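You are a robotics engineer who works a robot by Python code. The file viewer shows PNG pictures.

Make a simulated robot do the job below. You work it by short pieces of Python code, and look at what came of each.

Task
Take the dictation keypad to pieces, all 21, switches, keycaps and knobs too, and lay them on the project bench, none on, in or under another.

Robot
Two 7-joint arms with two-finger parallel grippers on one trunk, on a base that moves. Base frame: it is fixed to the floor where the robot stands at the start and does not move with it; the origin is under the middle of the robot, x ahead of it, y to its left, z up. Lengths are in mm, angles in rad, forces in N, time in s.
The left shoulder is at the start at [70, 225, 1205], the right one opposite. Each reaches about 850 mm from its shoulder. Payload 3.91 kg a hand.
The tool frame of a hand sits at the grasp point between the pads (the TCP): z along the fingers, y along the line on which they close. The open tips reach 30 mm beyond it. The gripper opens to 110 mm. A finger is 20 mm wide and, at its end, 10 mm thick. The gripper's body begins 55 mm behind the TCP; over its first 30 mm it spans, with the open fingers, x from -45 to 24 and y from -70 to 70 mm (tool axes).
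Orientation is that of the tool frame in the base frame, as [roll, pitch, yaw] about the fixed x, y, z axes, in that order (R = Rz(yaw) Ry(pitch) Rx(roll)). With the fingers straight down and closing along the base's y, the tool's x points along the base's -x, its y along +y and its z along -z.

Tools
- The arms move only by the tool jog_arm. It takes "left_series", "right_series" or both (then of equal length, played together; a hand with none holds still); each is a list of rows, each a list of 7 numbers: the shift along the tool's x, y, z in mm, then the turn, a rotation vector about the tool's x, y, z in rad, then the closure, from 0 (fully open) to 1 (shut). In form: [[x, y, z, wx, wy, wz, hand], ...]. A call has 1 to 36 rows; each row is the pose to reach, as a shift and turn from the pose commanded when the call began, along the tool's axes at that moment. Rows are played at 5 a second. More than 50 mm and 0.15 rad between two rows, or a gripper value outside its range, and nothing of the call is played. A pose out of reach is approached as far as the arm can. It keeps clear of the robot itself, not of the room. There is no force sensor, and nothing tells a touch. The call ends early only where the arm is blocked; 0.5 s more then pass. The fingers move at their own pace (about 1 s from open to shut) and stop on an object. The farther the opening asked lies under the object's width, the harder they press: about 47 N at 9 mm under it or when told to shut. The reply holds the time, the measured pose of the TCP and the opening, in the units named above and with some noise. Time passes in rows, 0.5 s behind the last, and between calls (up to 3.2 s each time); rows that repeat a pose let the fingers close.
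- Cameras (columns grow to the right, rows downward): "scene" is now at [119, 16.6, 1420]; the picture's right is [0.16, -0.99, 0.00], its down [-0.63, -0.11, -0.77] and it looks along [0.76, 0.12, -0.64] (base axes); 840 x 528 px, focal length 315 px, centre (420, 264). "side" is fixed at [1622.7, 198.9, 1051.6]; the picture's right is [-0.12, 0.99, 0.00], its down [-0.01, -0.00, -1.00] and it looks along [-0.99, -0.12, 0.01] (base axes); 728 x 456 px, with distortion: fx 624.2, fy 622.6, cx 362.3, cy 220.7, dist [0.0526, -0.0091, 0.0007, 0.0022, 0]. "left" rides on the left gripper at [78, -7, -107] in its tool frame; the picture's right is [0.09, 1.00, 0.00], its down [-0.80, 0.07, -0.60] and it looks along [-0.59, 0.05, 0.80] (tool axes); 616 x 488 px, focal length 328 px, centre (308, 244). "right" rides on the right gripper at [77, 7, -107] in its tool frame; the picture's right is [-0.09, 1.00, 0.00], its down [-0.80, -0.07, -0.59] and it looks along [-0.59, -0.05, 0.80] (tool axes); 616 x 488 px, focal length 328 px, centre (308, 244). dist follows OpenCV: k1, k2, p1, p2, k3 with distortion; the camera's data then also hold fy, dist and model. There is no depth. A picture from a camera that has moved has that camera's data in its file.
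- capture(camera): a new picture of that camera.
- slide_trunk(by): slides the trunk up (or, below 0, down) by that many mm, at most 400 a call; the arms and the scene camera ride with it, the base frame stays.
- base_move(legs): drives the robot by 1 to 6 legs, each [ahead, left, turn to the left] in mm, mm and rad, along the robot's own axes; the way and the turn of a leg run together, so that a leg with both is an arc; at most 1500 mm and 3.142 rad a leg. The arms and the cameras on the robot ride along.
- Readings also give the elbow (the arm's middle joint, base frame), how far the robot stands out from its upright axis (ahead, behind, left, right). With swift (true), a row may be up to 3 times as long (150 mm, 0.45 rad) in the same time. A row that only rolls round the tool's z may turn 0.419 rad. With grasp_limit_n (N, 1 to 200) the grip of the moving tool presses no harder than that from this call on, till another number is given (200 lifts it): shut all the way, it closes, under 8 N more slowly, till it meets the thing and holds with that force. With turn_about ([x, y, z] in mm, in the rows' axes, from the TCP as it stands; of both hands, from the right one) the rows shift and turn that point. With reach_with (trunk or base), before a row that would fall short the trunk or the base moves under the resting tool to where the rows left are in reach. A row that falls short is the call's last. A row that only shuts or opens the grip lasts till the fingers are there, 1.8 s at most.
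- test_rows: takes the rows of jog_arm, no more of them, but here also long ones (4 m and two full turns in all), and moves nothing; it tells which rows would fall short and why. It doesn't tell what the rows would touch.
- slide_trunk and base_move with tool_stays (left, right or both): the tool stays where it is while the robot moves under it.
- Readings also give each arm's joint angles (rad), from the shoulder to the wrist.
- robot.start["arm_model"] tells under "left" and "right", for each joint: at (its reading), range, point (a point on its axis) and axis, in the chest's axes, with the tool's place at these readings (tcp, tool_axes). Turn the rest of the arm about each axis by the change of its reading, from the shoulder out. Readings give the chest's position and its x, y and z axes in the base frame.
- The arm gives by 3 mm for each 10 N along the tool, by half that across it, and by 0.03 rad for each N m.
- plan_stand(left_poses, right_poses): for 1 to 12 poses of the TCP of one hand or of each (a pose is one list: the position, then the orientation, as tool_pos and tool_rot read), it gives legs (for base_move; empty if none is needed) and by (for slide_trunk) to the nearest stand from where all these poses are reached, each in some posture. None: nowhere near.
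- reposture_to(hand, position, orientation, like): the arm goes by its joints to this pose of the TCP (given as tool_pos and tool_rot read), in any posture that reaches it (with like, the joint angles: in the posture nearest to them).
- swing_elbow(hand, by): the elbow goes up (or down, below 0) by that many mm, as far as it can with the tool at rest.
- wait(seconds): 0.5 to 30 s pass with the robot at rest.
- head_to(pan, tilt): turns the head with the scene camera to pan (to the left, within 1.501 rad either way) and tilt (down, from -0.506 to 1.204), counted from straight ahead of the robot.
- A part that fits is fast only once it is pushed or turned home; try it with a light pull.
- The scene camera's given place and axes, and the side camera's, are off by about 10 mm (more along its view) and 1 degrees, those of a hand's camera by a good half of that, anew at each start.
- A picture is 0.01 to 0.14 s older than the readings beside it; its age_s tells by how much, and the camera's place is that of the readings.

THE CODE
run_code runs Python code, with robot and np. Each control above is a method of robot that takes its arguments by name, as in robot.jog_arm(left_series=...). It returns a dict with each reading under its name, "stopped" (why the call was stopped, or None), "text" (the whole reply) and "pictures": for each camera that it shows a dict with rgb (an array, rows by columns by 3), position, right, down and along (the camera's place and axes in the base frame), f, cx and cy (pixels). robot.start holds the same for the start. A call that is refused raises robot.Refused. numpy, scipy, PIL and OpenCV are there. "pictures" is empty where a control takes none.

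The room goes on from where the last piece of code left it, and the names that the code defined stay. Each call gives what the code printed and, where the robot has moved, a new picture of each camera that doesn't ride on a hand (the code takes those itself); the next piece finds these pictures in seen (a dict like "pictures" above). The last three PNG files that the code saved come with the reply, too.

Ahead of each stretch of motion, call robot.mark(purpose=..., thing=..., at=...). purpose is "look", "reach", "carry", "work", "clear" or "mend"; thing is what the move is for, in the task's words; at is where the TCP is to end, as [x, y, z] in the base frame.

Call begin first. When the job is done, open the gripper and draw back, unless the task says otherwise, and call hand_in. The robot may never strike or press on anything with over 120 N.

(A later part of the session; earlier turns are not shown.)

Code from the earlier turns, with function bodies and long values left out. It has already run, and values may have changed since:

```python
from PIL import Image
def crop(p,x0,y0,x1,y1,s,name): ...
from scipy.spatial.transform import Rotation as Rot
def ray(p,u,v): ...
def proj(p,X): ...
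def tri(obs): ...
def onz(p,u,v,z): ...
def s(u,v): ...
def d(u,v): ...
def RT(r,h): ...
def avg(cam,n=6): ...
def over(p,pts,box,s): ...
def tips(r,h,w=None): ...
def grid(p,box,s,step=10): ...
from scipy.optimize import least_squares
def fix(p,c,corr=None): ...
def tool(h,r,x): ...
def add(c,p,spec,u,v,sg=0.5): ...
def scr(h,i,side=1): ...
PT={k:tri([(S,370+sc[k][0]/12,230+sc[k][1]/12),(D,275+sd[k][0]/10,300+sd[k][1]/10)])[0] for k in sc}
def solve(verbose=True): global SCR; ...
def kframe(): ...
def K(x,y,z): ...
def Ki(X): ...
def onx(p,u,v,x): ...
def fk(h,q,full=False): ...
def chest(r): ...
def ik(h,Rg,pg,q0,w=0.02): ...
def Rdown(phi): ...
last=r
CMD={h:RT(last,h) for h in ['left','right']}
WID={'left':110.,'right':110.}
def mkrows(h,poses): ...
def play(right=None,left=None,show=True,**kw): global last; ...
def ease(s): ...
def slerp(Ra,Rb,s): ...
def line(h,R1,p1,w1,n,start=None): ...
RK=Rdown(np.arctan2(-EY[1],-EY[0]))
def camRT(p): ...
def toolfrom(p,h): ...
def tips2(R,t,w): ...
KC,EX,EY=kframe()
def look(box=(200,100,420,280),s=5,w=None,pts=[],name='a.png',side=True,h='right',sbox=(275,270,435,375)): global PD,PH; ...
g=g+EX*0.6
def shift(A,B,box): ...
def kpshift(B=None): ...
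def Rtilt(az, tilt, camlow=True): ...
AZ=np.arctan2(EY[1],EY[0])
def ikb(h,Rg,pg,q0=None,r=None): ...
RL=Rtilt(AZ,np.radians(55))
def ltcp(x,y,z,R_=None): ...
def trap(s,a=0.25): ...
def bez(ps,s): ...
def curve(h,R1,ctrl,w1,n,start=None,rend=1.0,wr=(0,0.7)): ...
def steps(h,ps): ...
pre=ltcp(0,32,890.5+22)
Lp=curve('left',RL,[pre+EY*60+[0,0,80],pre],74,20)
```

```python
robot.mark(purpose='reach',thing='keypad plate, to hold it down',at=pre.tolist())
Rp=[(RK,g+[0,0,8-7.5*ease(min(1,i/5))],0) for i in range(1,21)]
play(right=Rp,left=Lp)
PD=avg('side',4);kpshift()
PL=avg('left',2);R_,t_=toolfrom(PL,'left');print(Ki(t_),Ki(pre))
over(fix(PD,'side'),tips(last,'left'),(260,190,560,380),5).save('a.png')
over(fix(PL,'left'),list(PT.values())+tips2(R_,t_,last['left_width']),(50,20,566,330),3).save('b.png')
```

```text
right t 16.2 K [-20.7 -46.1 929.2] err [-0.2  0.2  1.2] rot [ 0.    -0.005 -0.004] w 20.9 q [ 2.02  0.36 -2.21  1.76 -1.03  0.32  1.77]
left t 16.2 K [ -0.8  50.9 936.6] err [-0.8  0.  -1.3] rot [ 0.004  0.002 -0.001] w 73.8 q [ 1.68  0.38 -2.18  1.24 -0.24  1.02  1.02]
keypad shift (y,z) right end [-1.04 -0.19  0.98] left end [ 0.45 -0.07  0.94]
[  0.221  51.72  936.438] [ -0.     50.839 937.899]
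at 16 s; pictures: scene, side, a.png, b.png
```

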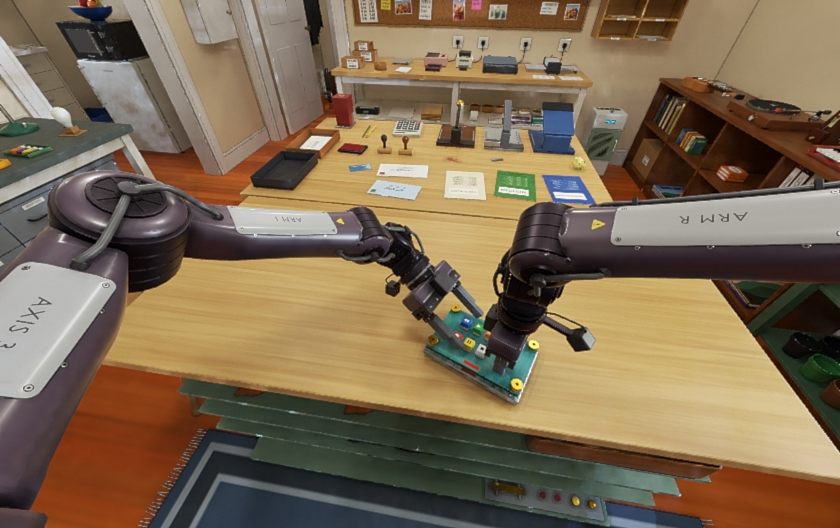

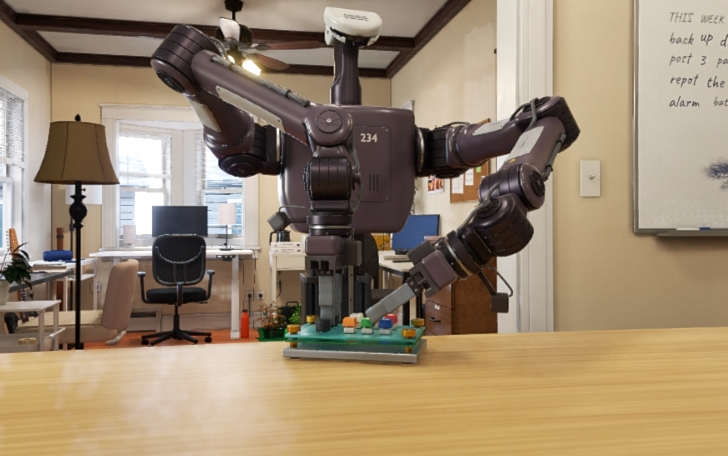

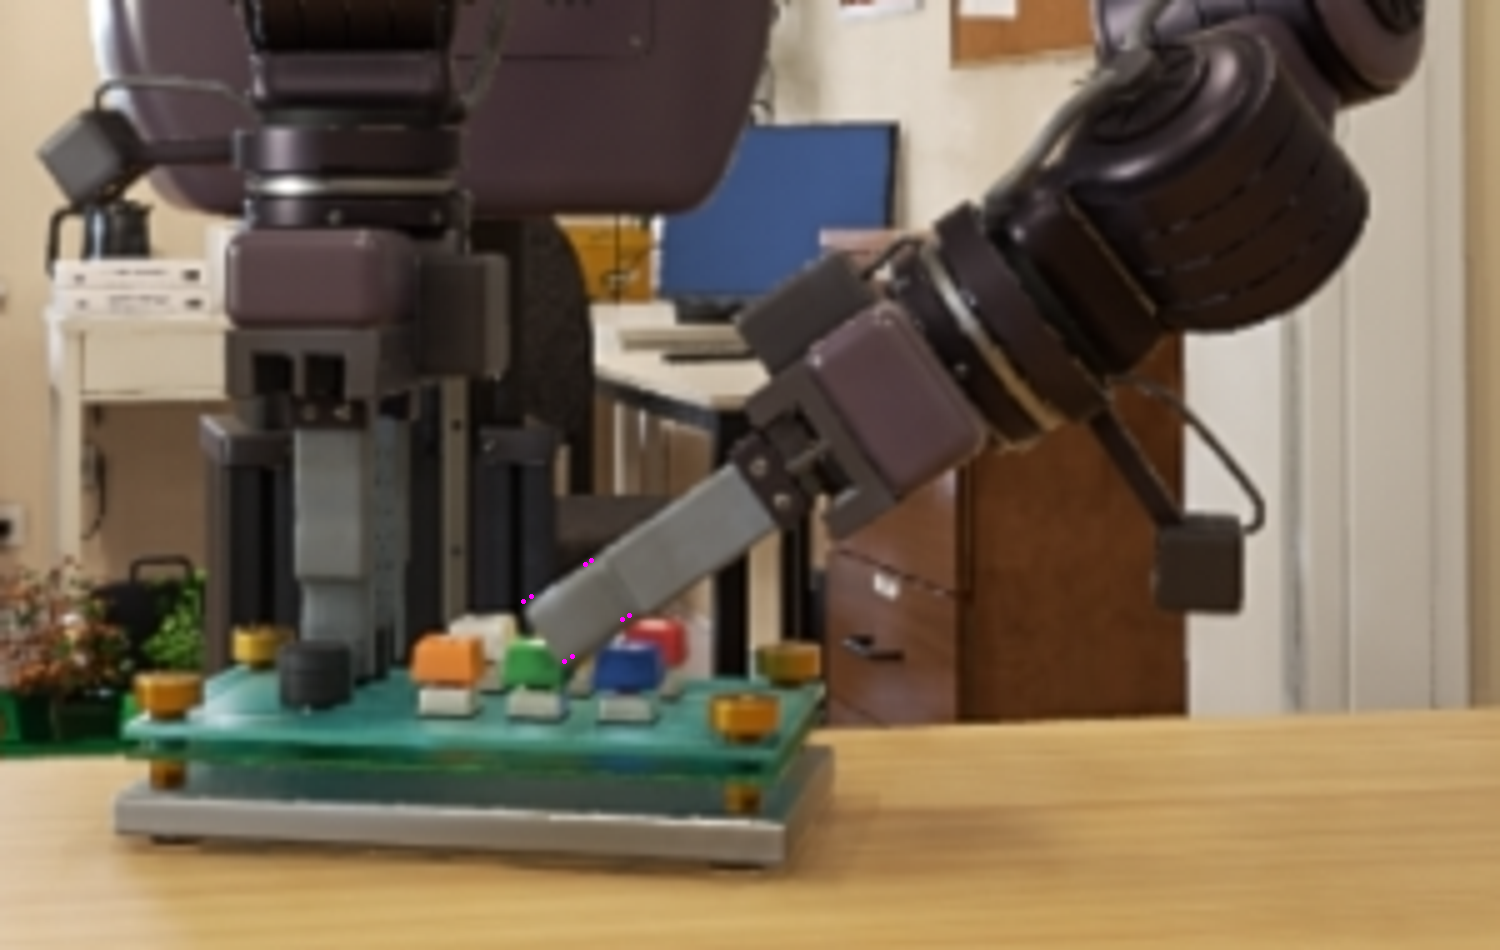

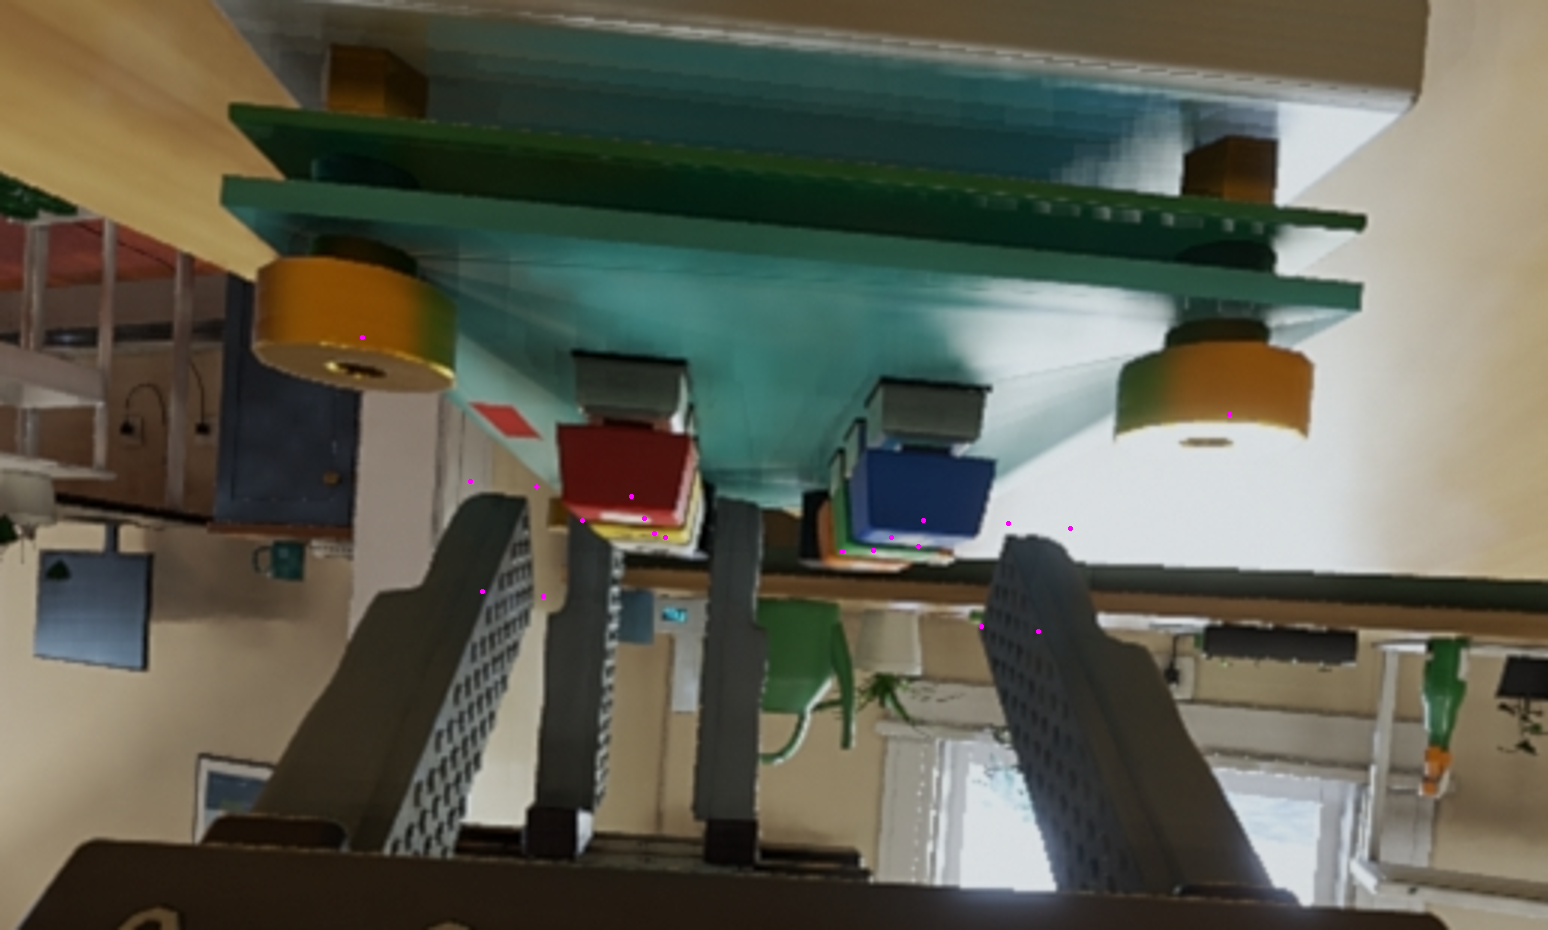

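```python
PH=avg('right',3);PS=avg('scene',5)
over(fix(PH,'right'),list(PT.values()),(60,30,460,330),3.5).save('a.png')
over(fix(PS,'scene'),list(PT.values()),(410,295,550,415),9).save('b.png')
over(fix(PD,'side'),list(PT.values()),(275,300,435,375),10).save('c.png')
```

```text
at 16 s; pictures: a.png, b.png, c.png
```

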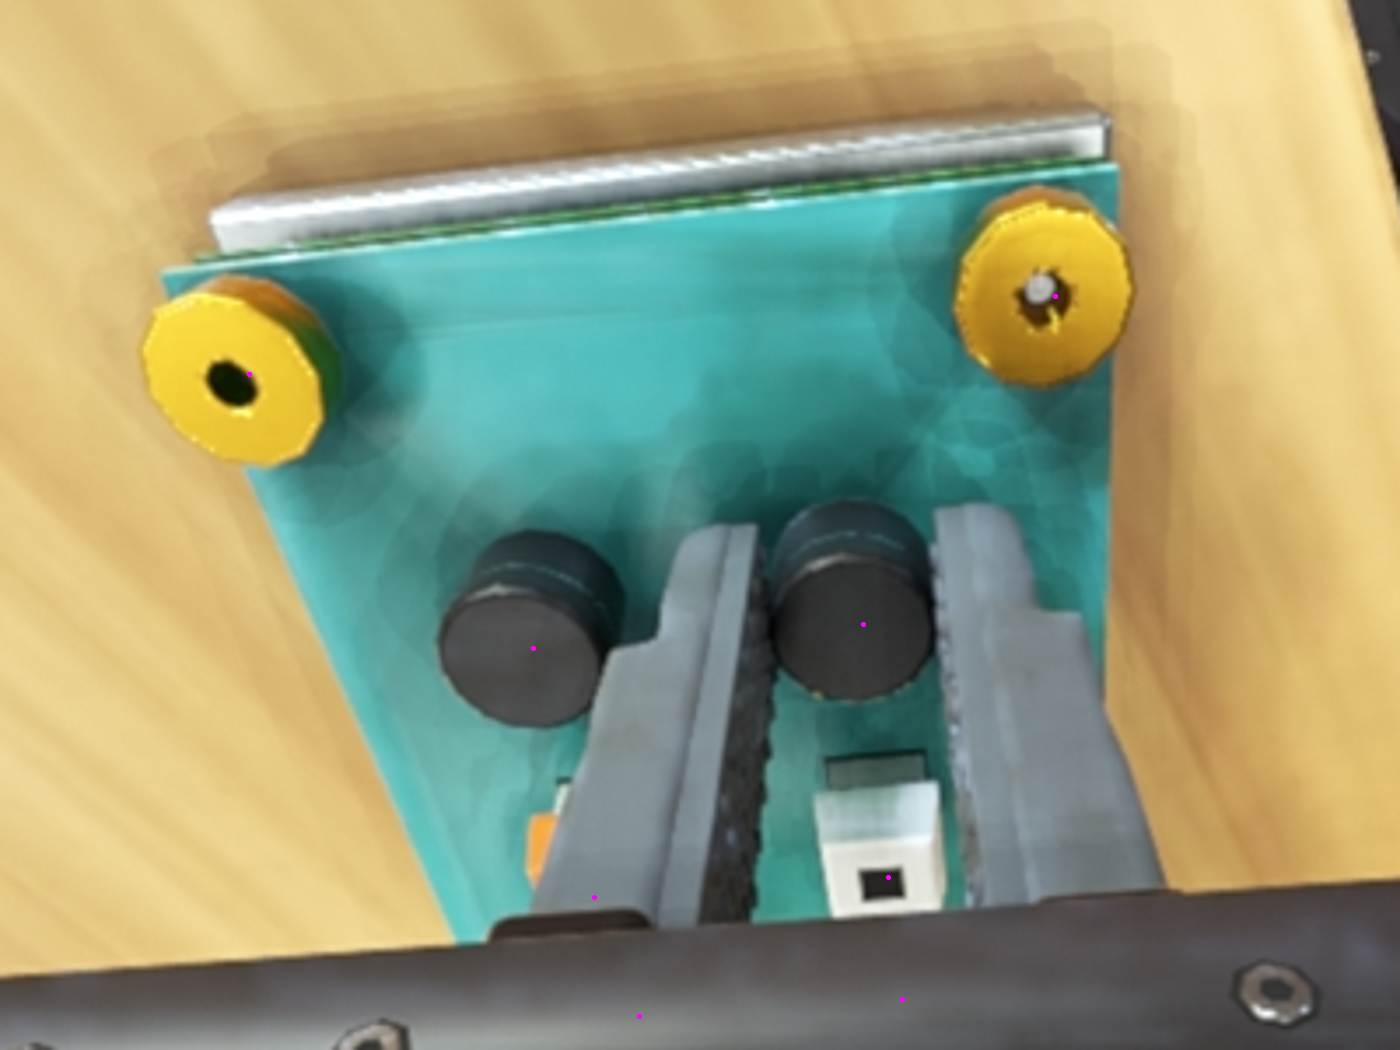

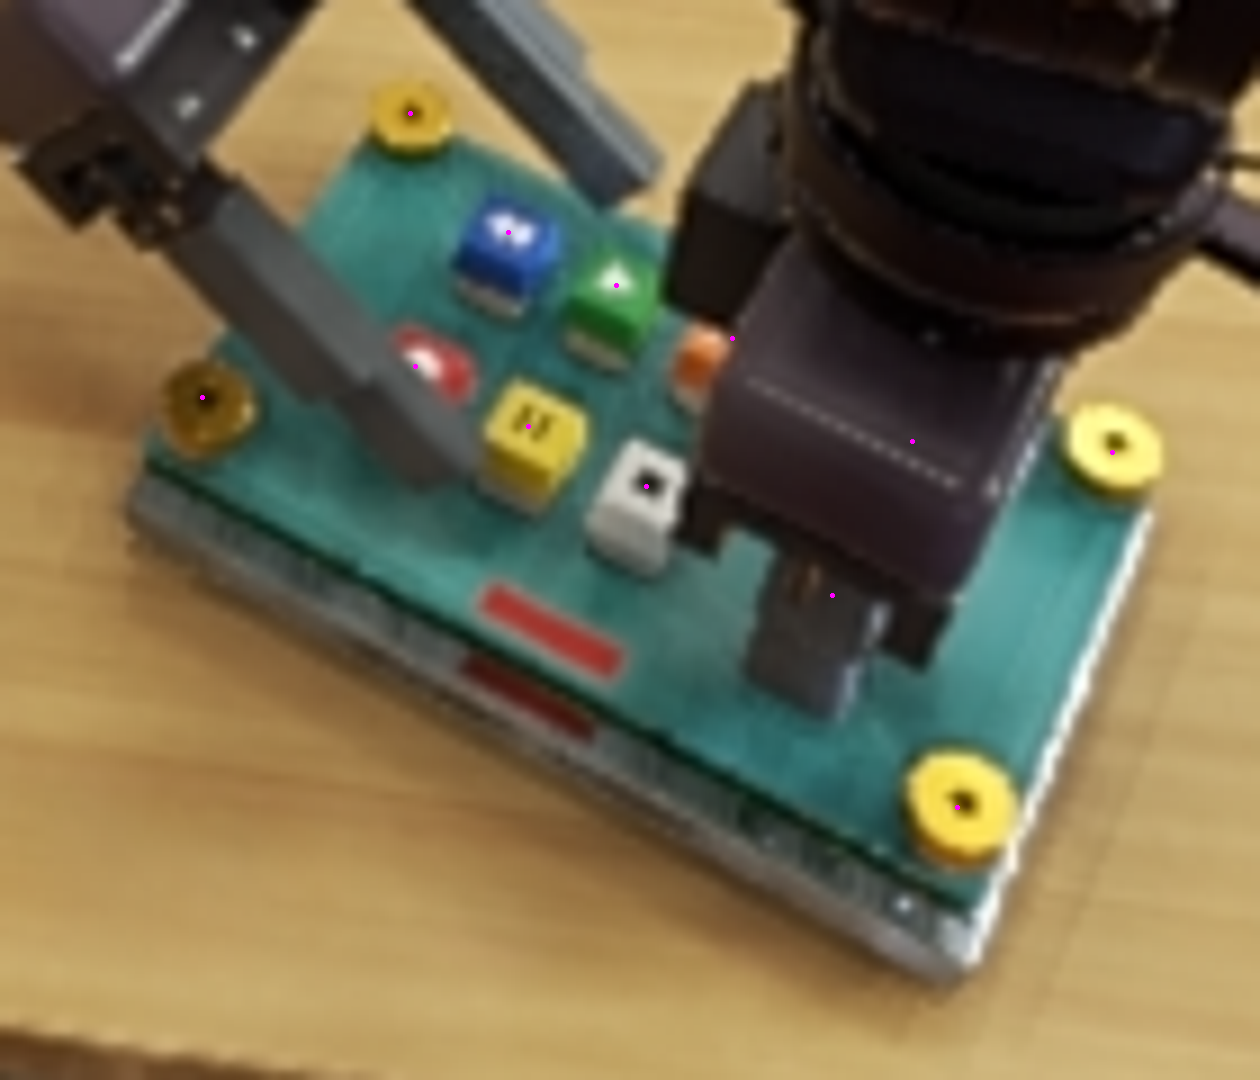

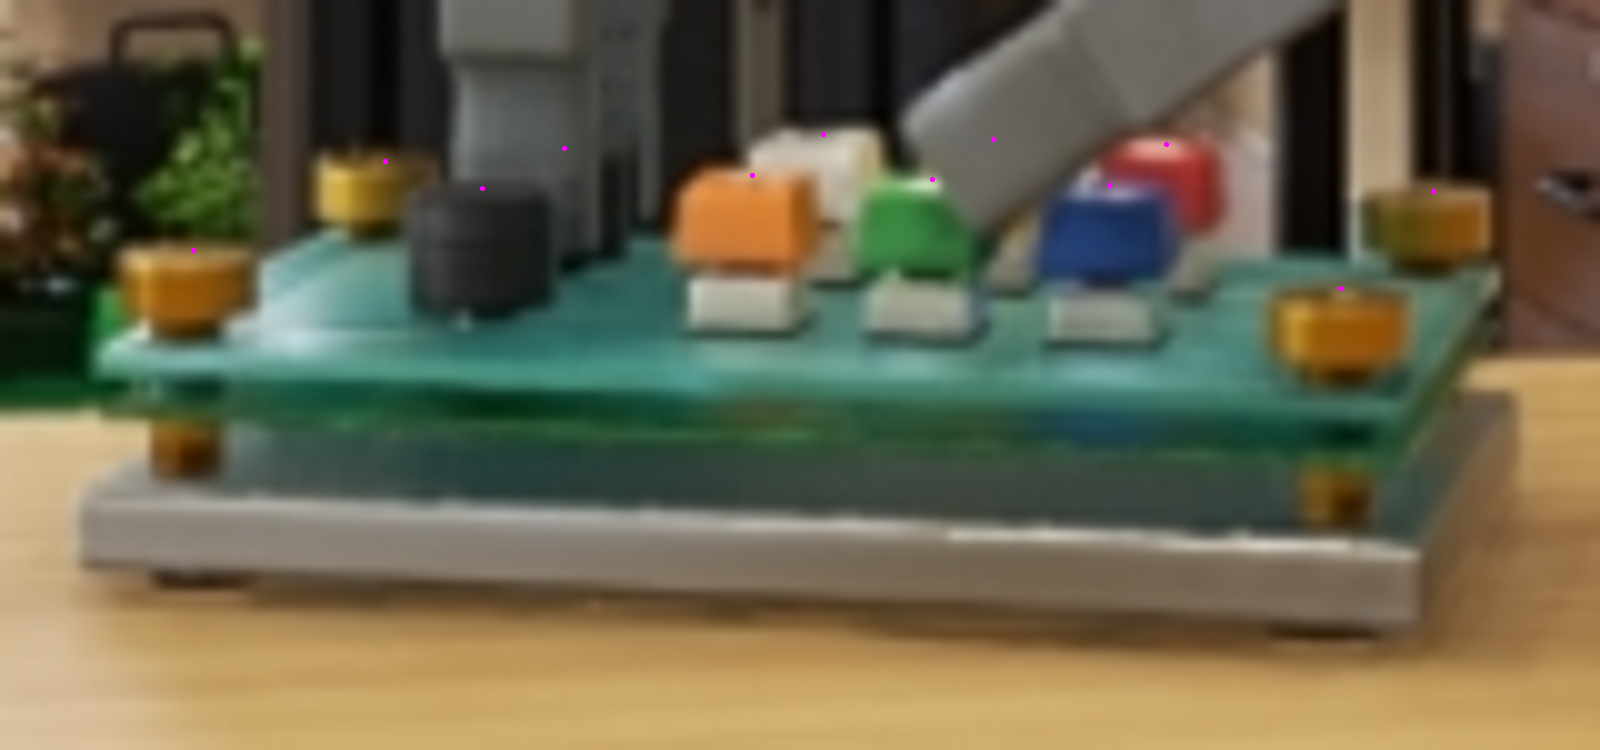

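```python
def setK(dx,dy,dth):
    global KC,EX,EY,RK,AZ
    KC=KC+EX*dx+EY*dy;Rz=Rot.from_rotvec([0,0,dth]).as_matrix();EX=Rz@EX;EY=Rz@EY
    RK=Rdown(np.arctan2(-EY[1],-EY[0]));AZ=np.arctan2(EY[1],EY[0])
RK0=RK
setK(0.6,-0.4,0.007)
hold=ltcp(0.5,24-1.5,891.5-5+1.2)
robot.mark(purpose='work',thing='keypad plate, holding it down',at=hold.tolist())
play(left=line('left',RL,ltcp(0.5,24,894.5),74,3)+[(RL,ltcp(0.5,23.3,890.5),74),(RL,hold,74)])
def lookL(name='b.png',box=(50,20,566,330),s=3):
    global PL
    PL=avg('left',2);R_,t_=toolfrom(PL,'left');print('left contact pt',Ki(t_+R_@np.array([10,0,30])).round(1))
    im=grid(PL,box,s);im=Image.fromarray((255*(np.array(im)/255)**0.75).astype(np.uint8)).rotate(180);im.save(name)
lookL();R_,t_=RT(last,'left');print(Ki(t_+R_@np.array([10,0,30])))
D0=avg('side',6)
```

```text
left t 17.6 K [  1.7  38.1 919.2] err [ 1.1 -3.2  6.1] rot [-0.009 -0.    -0.003] w 73.8 q [ 1.62  0.34 -2.17  1.19 -0.23  1.01  1.01]
left contact pt [  2.1  20.  893.6]
[  1.562  19.03  893.973]
at 18 s; pictures: scene, side, b.png
```

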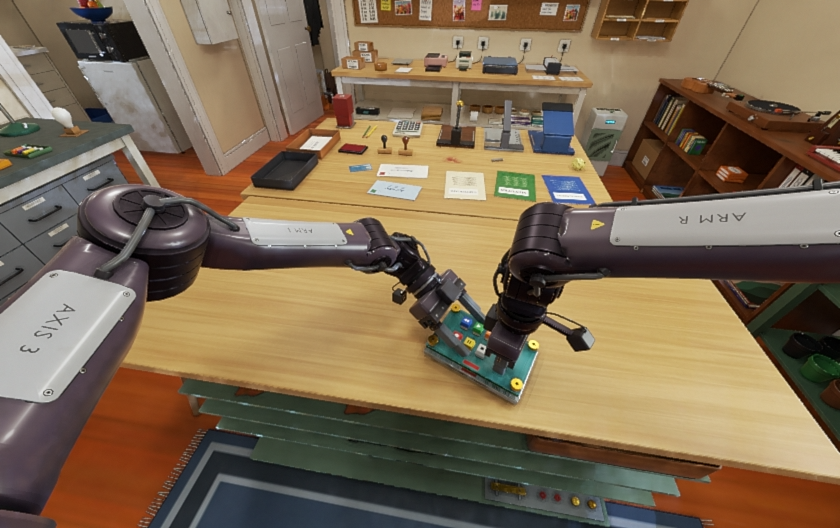

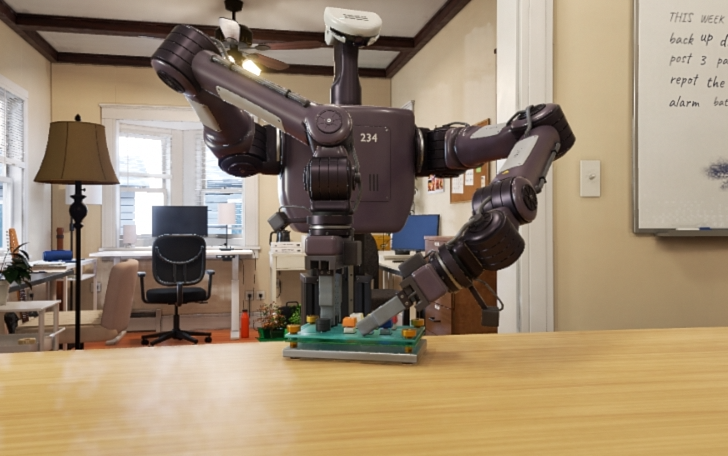

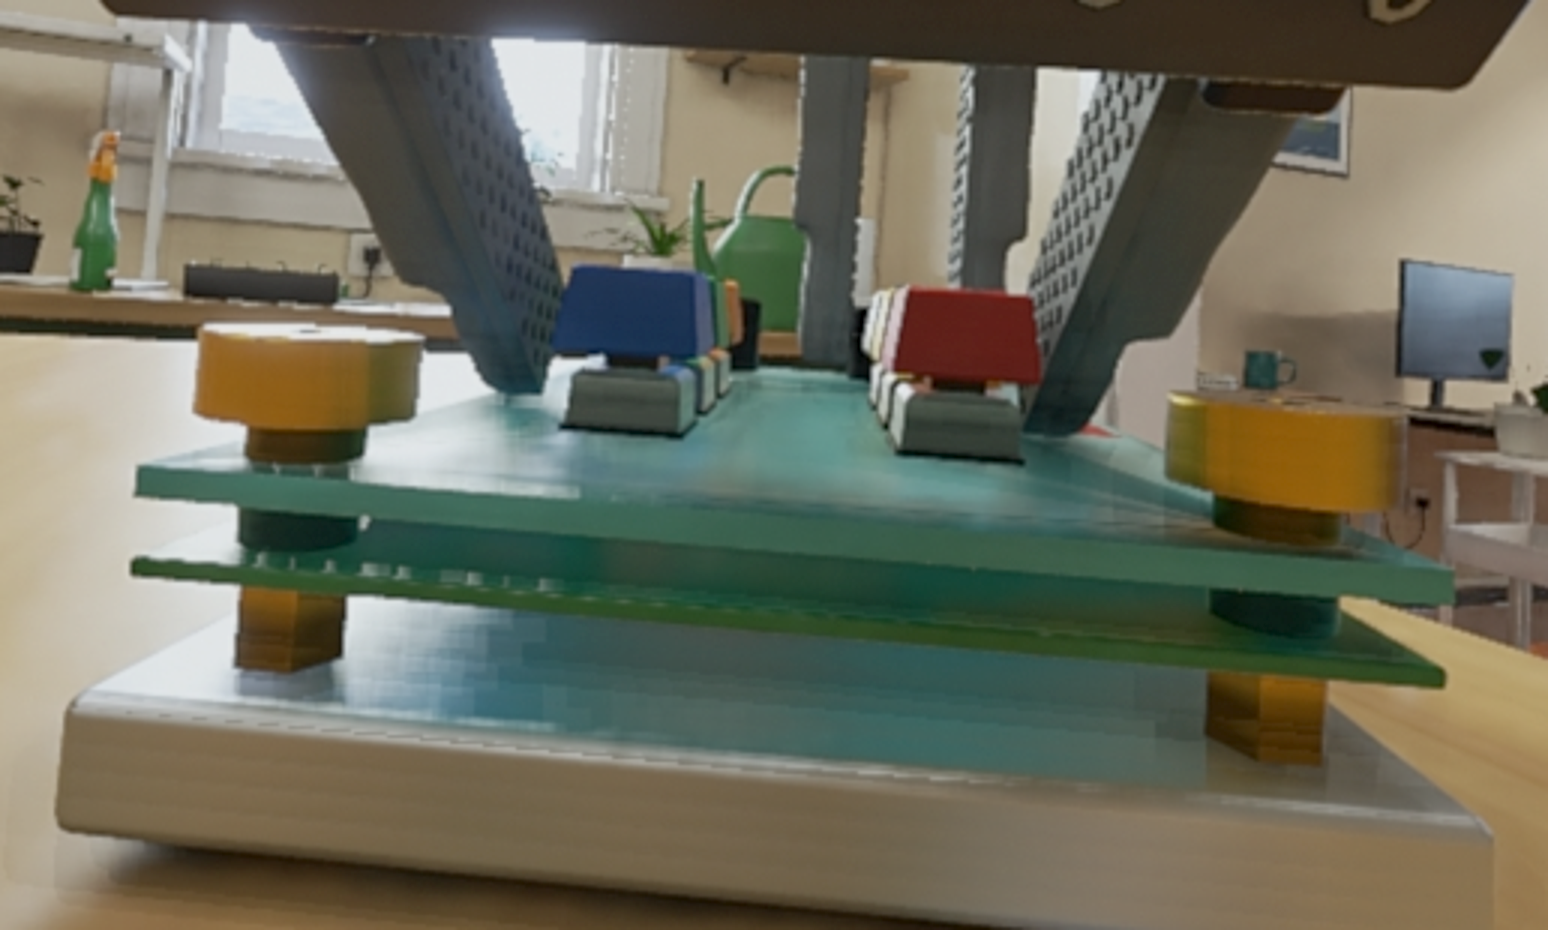

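```python
robot.mark(purpose='work',thing='near knob',at=(g+[0,0,9]).tolist())
play([(RK0,g+[0,0,z],0) for z in (2.5,4.5,6,7.5,9)])
look(s=4,w=last['right_width']);kpshift();lookL()
```

```text
right t 18.9 K [-21.3 -47.  937. ] err [ 0.1 -1.2  0.5] rot [ 0.003 -0.004 -0.002] w 20.9 q [ 2.03  0.36 -2.2   1.76 -1.04  0.33  1.77]
cam pose K [-21.9 -45.7 937.3] err [-0.5  0.   0.8]
keypad shift (y,z) right end [-0.03  0.    1.  ] left end [-0.02  0.01  1.  ]
left contact pt [  1.9  18.5 894.8]
at 19 s; pictures: scene, side, a.png, b.png
```

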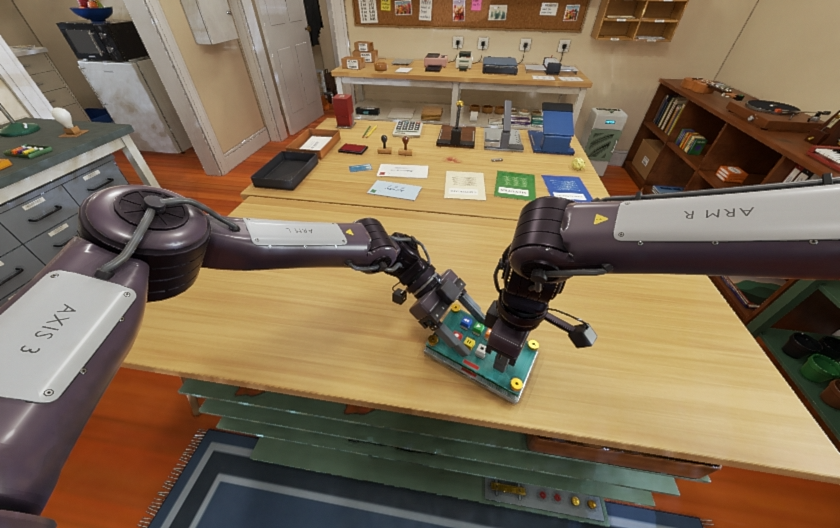

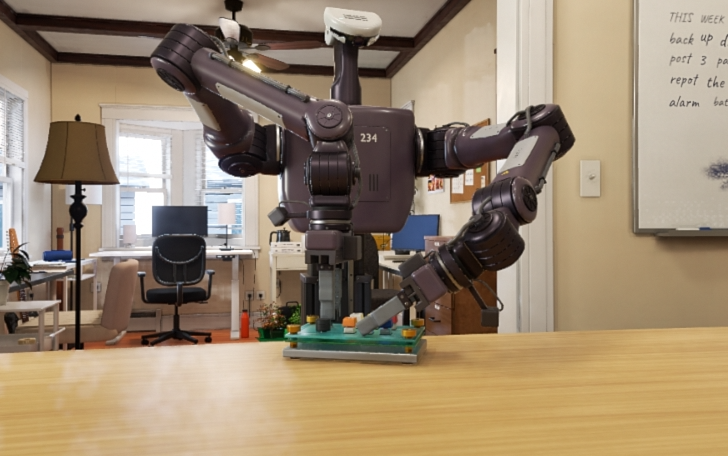

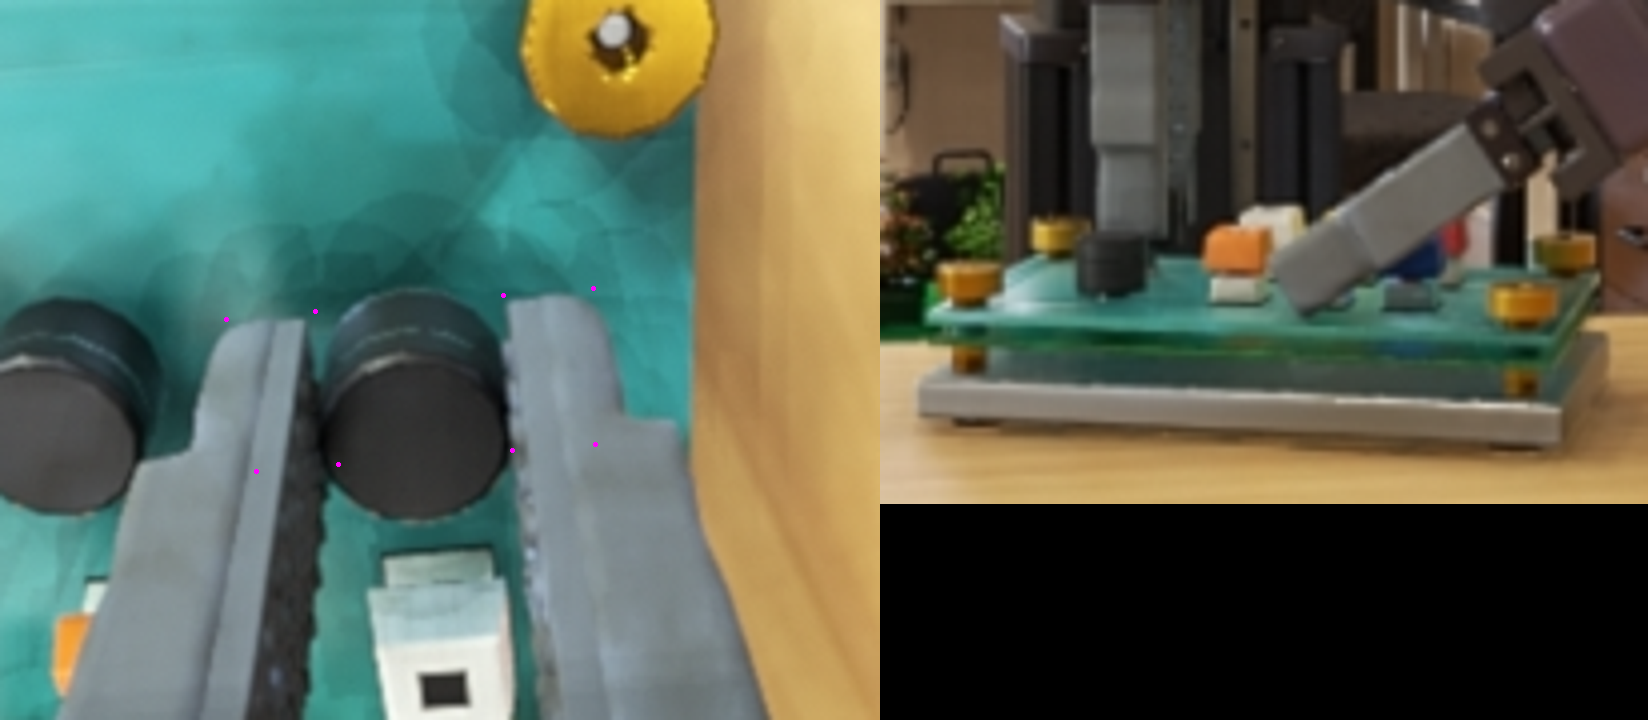

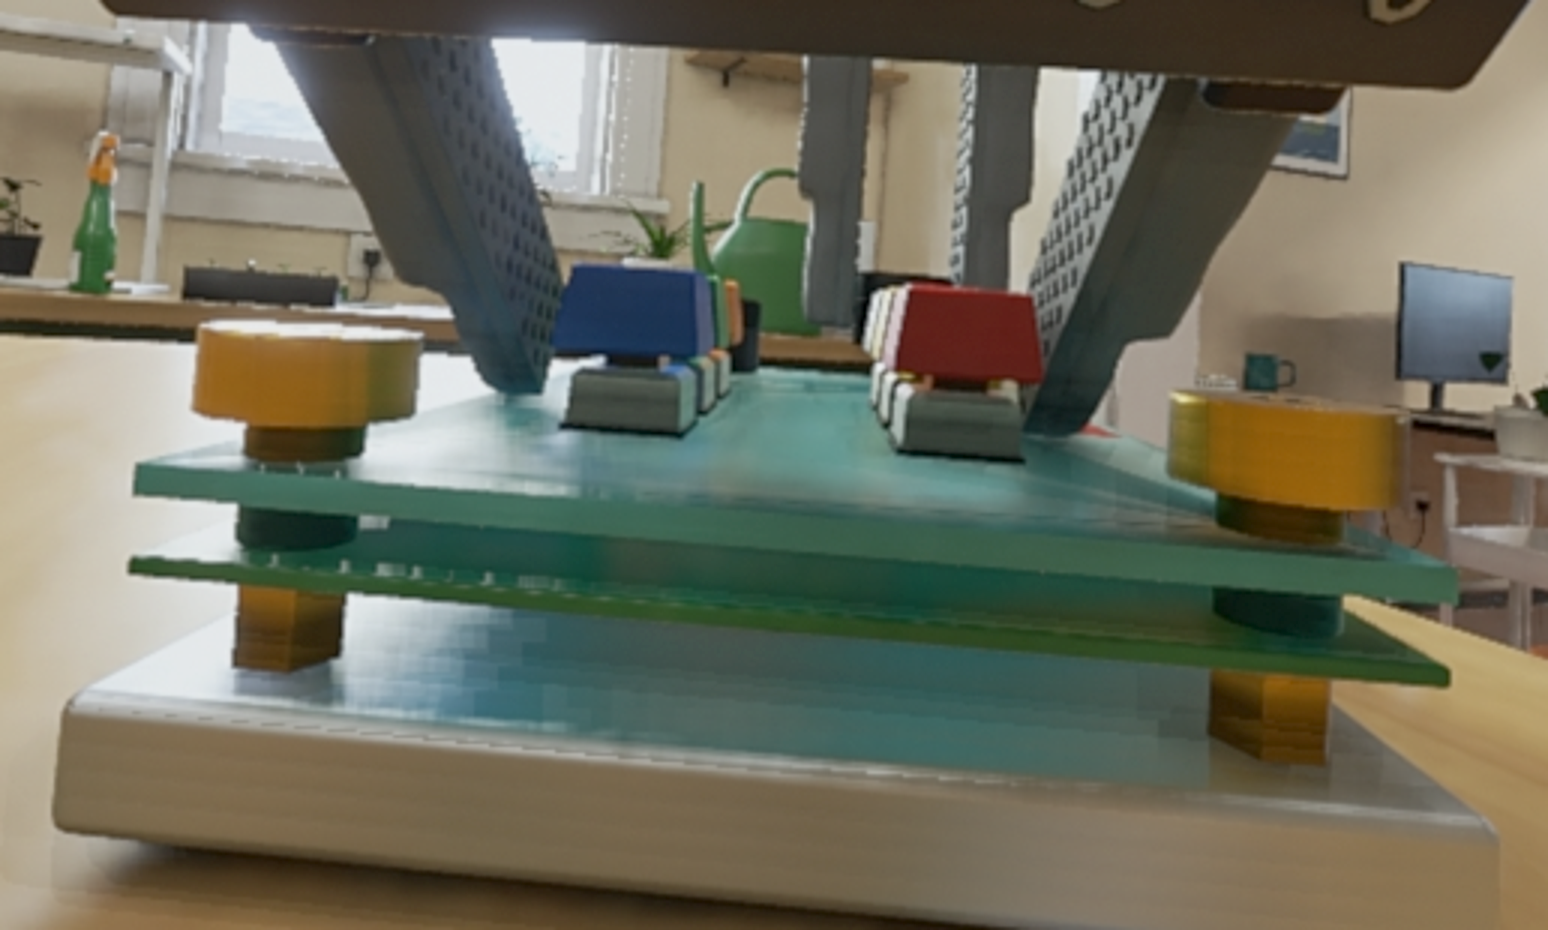

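```python
# PnP of the left camera against the keypad, with free layer heights (plate top = 0)
def uvL(u,v):return np.array([50+(1548-u)/3,20+(930-v)/3])
obsL=[('pt',56,92,135,465),('pt',-56,92,1456,572),('pb',56,92,134,493),('pb',-56,92,1455,604),('ct',56,92,129,558),('ct',-56,92,1450,668),('cb',56,92,129,573),('cb',-56,92,1449,686),
('nt',46,82,307,327),('nt',-46,82,1290,400),('bt',58,94,64,703),('bt',-58,94,1497,828),('bb',58,94,54,824),
('pt',28.8,53.8,558,428),('pt',13.2,53.8,683,436),('pt',-13.2,53.8,893,455),('pt',-28.8,53.8,1025,461),('pt',28.8,27.8,None,None),
('kb',30,55,553,351),('kb',12,55,700,359),('kb',-12,55,888,376),('kb',-30,55,1043,383),('kt',28,53,572,265),('kt',14,53,693,270),('kt',-14,53,907,287),('kt',-28,53,1030,293),('st',27,52,572,370),('st',-27,52,1016,397),('pt',13.2,1.8,722,398)]
obsL=[o for o in obsL if o[3]]
lv=['pb','ct','cb','nt','bt','bb','kb','kt','st']
pf=fix(PL,'left')
def f(x):
    z=dict(zip(lv,x[6:]));z['pt']=0;q=fix(pf,None,x[:6])
    return np.concatenate([proj(q,K(a,b,893.5+z[n]))-uvL(u,v) for n,a,b,u,v in obsL])
s_=least_squares(f,np.r_[np.zeros(6),-3,-7,-9,12,-19,-29,9,21,7],loss='soft_l1');print(s_.x[:6],dict(zip(lv,s_.x[6:].round(2))));print(f(s_.x).reshape(-1,2).round(1).T)
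Df=fix(D0,'side')
for n,u,v,x in [('base top L',1418,549,58.7),('base bot L',1418,622,58.7),('foot',1330,640,54),('plate top L',1405,405,56.7),('knob bot',482,317,33),('knob top',482,187,22)]:print(n,onx(Df,275+u/10,300+v/10,x))
```

```text
[ 2.884 -0.31  -2.788  0.016 -0.008 -0.   ] {'pb': np.float64(-2.61), 'ct': np.float64(-8.0), 'cb': np.float64(-9.37), 'nt': np.float64(12.22), 'bt': np.float64(-19.69), 'bb': np.float64(-29.85), 'kb': np.float64(9.85), 'kt': np.float64(20.73), 'st': np.float64(7.6)}
[[ 0.2 -0.5  0.8 -0.3  1.1 -1.   1.6 -1.1 -3.3  2.3 -3.1  2.9 -2.5  0.2  0.3 -0.9  0.3  0.5  1.2 -1.4  0.6 -2.1  1.4 -1.9  1.2 -2.6  2.   0.3]
 [ 0.2  0.6 -0.6  0.6  0.3 -0.2 -0.1  0.1 -0.4  0.3  0.5 -0.5 -0.1 -0.2 -0.8  0.1 -1.2  0.6 -0.3  0.6 -0.8  0.6 -0.3  0.2 -0.5  0.8 -0.8  0.8]]
base top L [ 58.7    94.131 871.574]
base bot L [ 58.7    94.048 861.908]
foot [ 54.     81.535 857.958]
plate top L [ 56.7    92.277 890.242]
knob bot [ 33.    -42.753 893.696]
knob top [ 22.    -45.884 910.481]
at 19 s; pictures: none, as the robot has not moved
```

```python
ZP=893.5;ZT=862.0
KC0,EX0,EY0=KC.copy(),EX.copy(),EY.copy()
def slot(i,j,z):return KC0+EX0*(-15+50*i+16*j)+EY0*(-140-36*j)+np.array([0,0,z])
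def route(pts,rad=35,vmax=215,a0=400,a1=170):
    pts=[np.array(p,float) for p in pts];dense=[pts[0]]
    rads=rad if isinstance(rad,(list,tuple)) else [rad]*(len(pts)-2)
    for i in range(1,len(pts)-1):
        A,B,C=pts[i-1:i+2];la,lc=np.linalg.norm(A-B),np.linalg.norm(C-B)
        ra=min(rads[i-1],la*(1 if i==1 else .5));rc=min(rads[i-1]*1.6,lc*(1 if i==len(pts)-2 else .5))
        if i==len(pts)-2 and i>1: ra,rc=min(rads[i-1]*1.6,la*.5),min(rads[i-1],lc)
        dense+=[bez([B+(A-B)*ra/la,B,B+(C-B)*rc/lc],s) for s in np.linspace(0,1,20)]
    dense.append(pts[-1]);dense=np.array(dense)
    s=np.r_[0,np.cumsum(np.linalg.norm(np.diff(dense,axis=0),axis=1)+1e-9)];L=s[-1]
    ss=np.linspace(0,L,2000);m=(ss[1:]+ss[:-1])/2
    v=np.minimum(vmax,np.minimum(np.sqrt(2*a0*m),np.sqrt(2*a1*(L-m))));t=np.r_[0,np.cumsum(np.diff(ss)/v)]
    n=int(np.ceil(t[-1]/0.2));si=np.interp(np.arange(1,n+1)/n*t[-1],t,ss)
    return [np.array([np.interp(x,s,dense[:,k]) for k in range(3)]) for x in si]
def atz(p,z):return np.array([p[0],p[1],z])
def hop(h,R1,p1,zc,w1=None,wr=(0.2,0.6),rr=(0.15,0.8),start=None,rad=22,via=[],**kw):
    R0,p0,w0=start if start else (*CMD[h],WID[h]);w1=w0 if w1 is None else w1
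    z0,z1=zc if isinstance(zc,tuple) else (zc,zc)
    ps=route([p0,atz(p0,z0)]+list(via)+[atz(p1,z1),p1],rad=rad,**kw);n=len(ps)
    f=lambda i,r:float(np.clip(((i+1)/n-r[0])/(r[1]-r[0]),0,1))
    return [(slerp(R0,R1,trap(f(i,rr))),p,w0+(w1-w0)*f(i,wr)) for i,p in enumerate(ps)]
tgt=slot(2,5,894.2)
ps=hop('right',RK,tgt,(972,945));print(len(ps),steps('right',ps));print(np.array([Ki(p[1]) for p in ps]).round(0).T)
robot.mark(purpose='carry',thing='near knob',at=tgt.tolist())
play(ps)
look(s=4,sbox=(100,290,260,395))
```

```text
14 [41.922  0.001]
[[ -21.  -17.    4.   28.   51.   75.   98.  121.  142.  158.  165.  165.  165.  165.]
 [ -46.  -53.  -84. -118. -153. -187. -222. -256. -286. -309. -320. -320. -320. -320.]
 [ 945.  965.  968.  965.  961.  958.  955.  951.  948.  943.  925.  908.  898.  894.]]
right t 22.7 K [ 163.6 -319.   895.2] err [-1.4  1.   1. ] rot [-0.003 -0.002  0.001] w 20.9 q [ 1.84  0.9  -2.21  1.27 -1.2   0.28  0.78]
cam pose K [ 163.8 -317.5  894.9] err [-1.2  2.5  0.7]
at 23 s; pictures: scene, side, a.png
```

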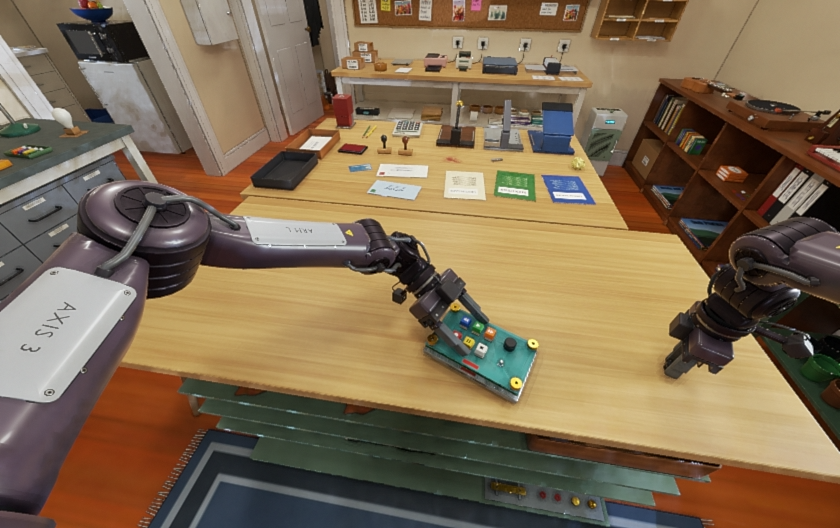

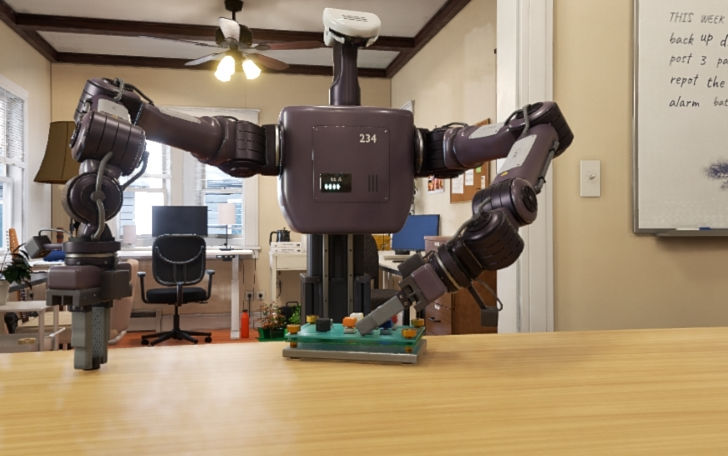

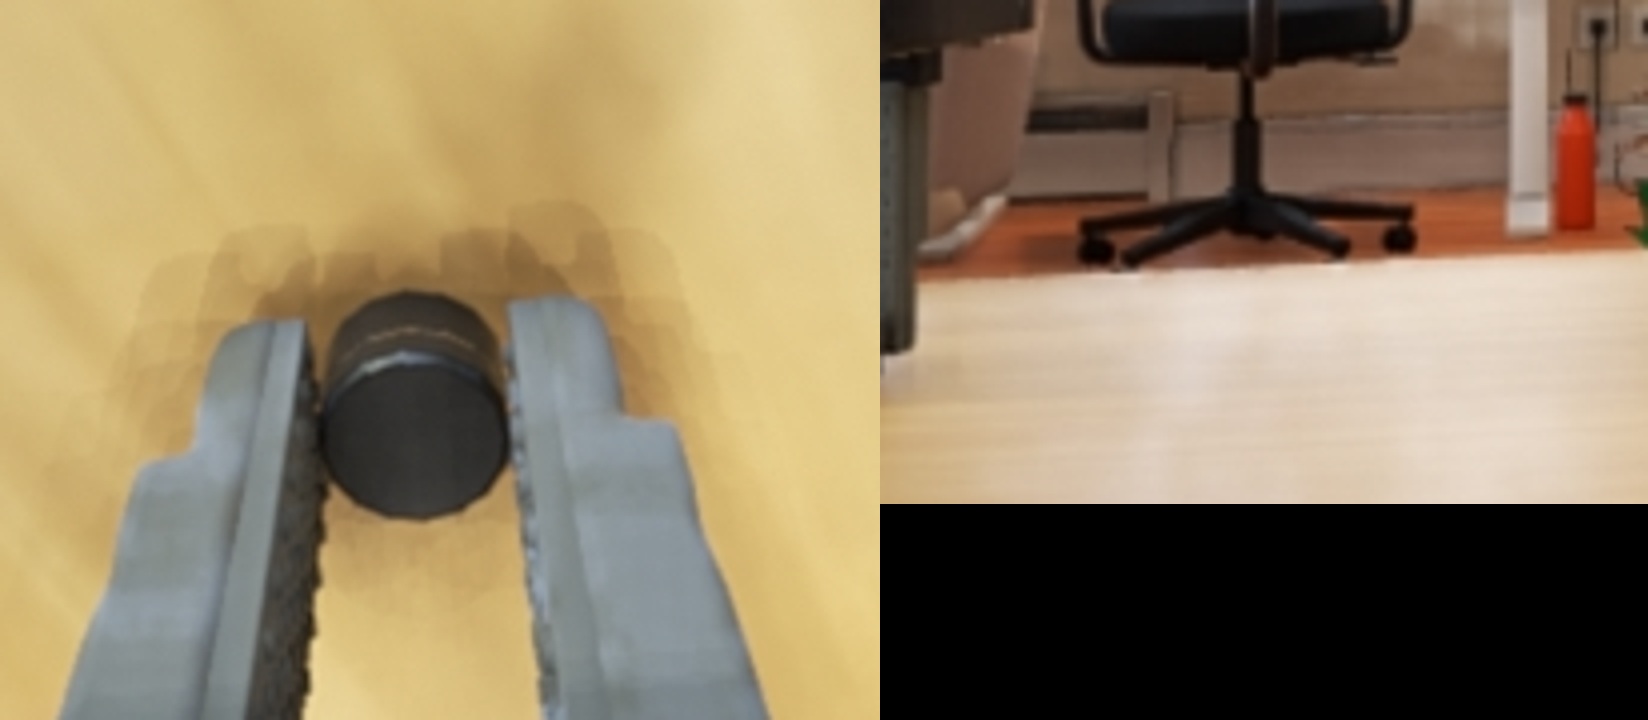

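```python
PA=avg('right',4);DA=avg('side',5)
robot.mark(purpose='carry',thing='near knob',at=(tgt-[0,0,3]).tolist())
play([(RK,tgt-[0,0,1.8],0),(RK,tgt-[0,0,3],0)])
PB=avg('right',4);DB=avg('side',5);print(Ki(toolfrom(PB,'right')[1]))
print('hand moved',shift(DA,DB,(45,260,135,345)),'(x0.85 scale)')
a=grid(DA,(60,340,120,385),12);b=grid(DB,(60,340,120,385),12);Image.fromarray(np.hstack([a,b])).save('a.png')
a=grid(PA,(220,130,390,250),4.5);b=grid(PB,(220,130,390,250),4.5);Image.fromarray(np.hstack([a,b])).save('b.png')
```

```text
right t 23.4 K [ 163.9 -318.9  894. ] err [-1.1  1.1  2.8] rot [-0.001 -0.003  0.001] w 20.9 q [ 1.83  0.9  -2.21  1.26 -1.2   0.28  0.78]
[ 164.646 -317.213  892.839]
hand moved [-0.21 -0.61  0.97] (x0.85 scale)
at 23 s; pictures: scene, side, a.png, b.png
```

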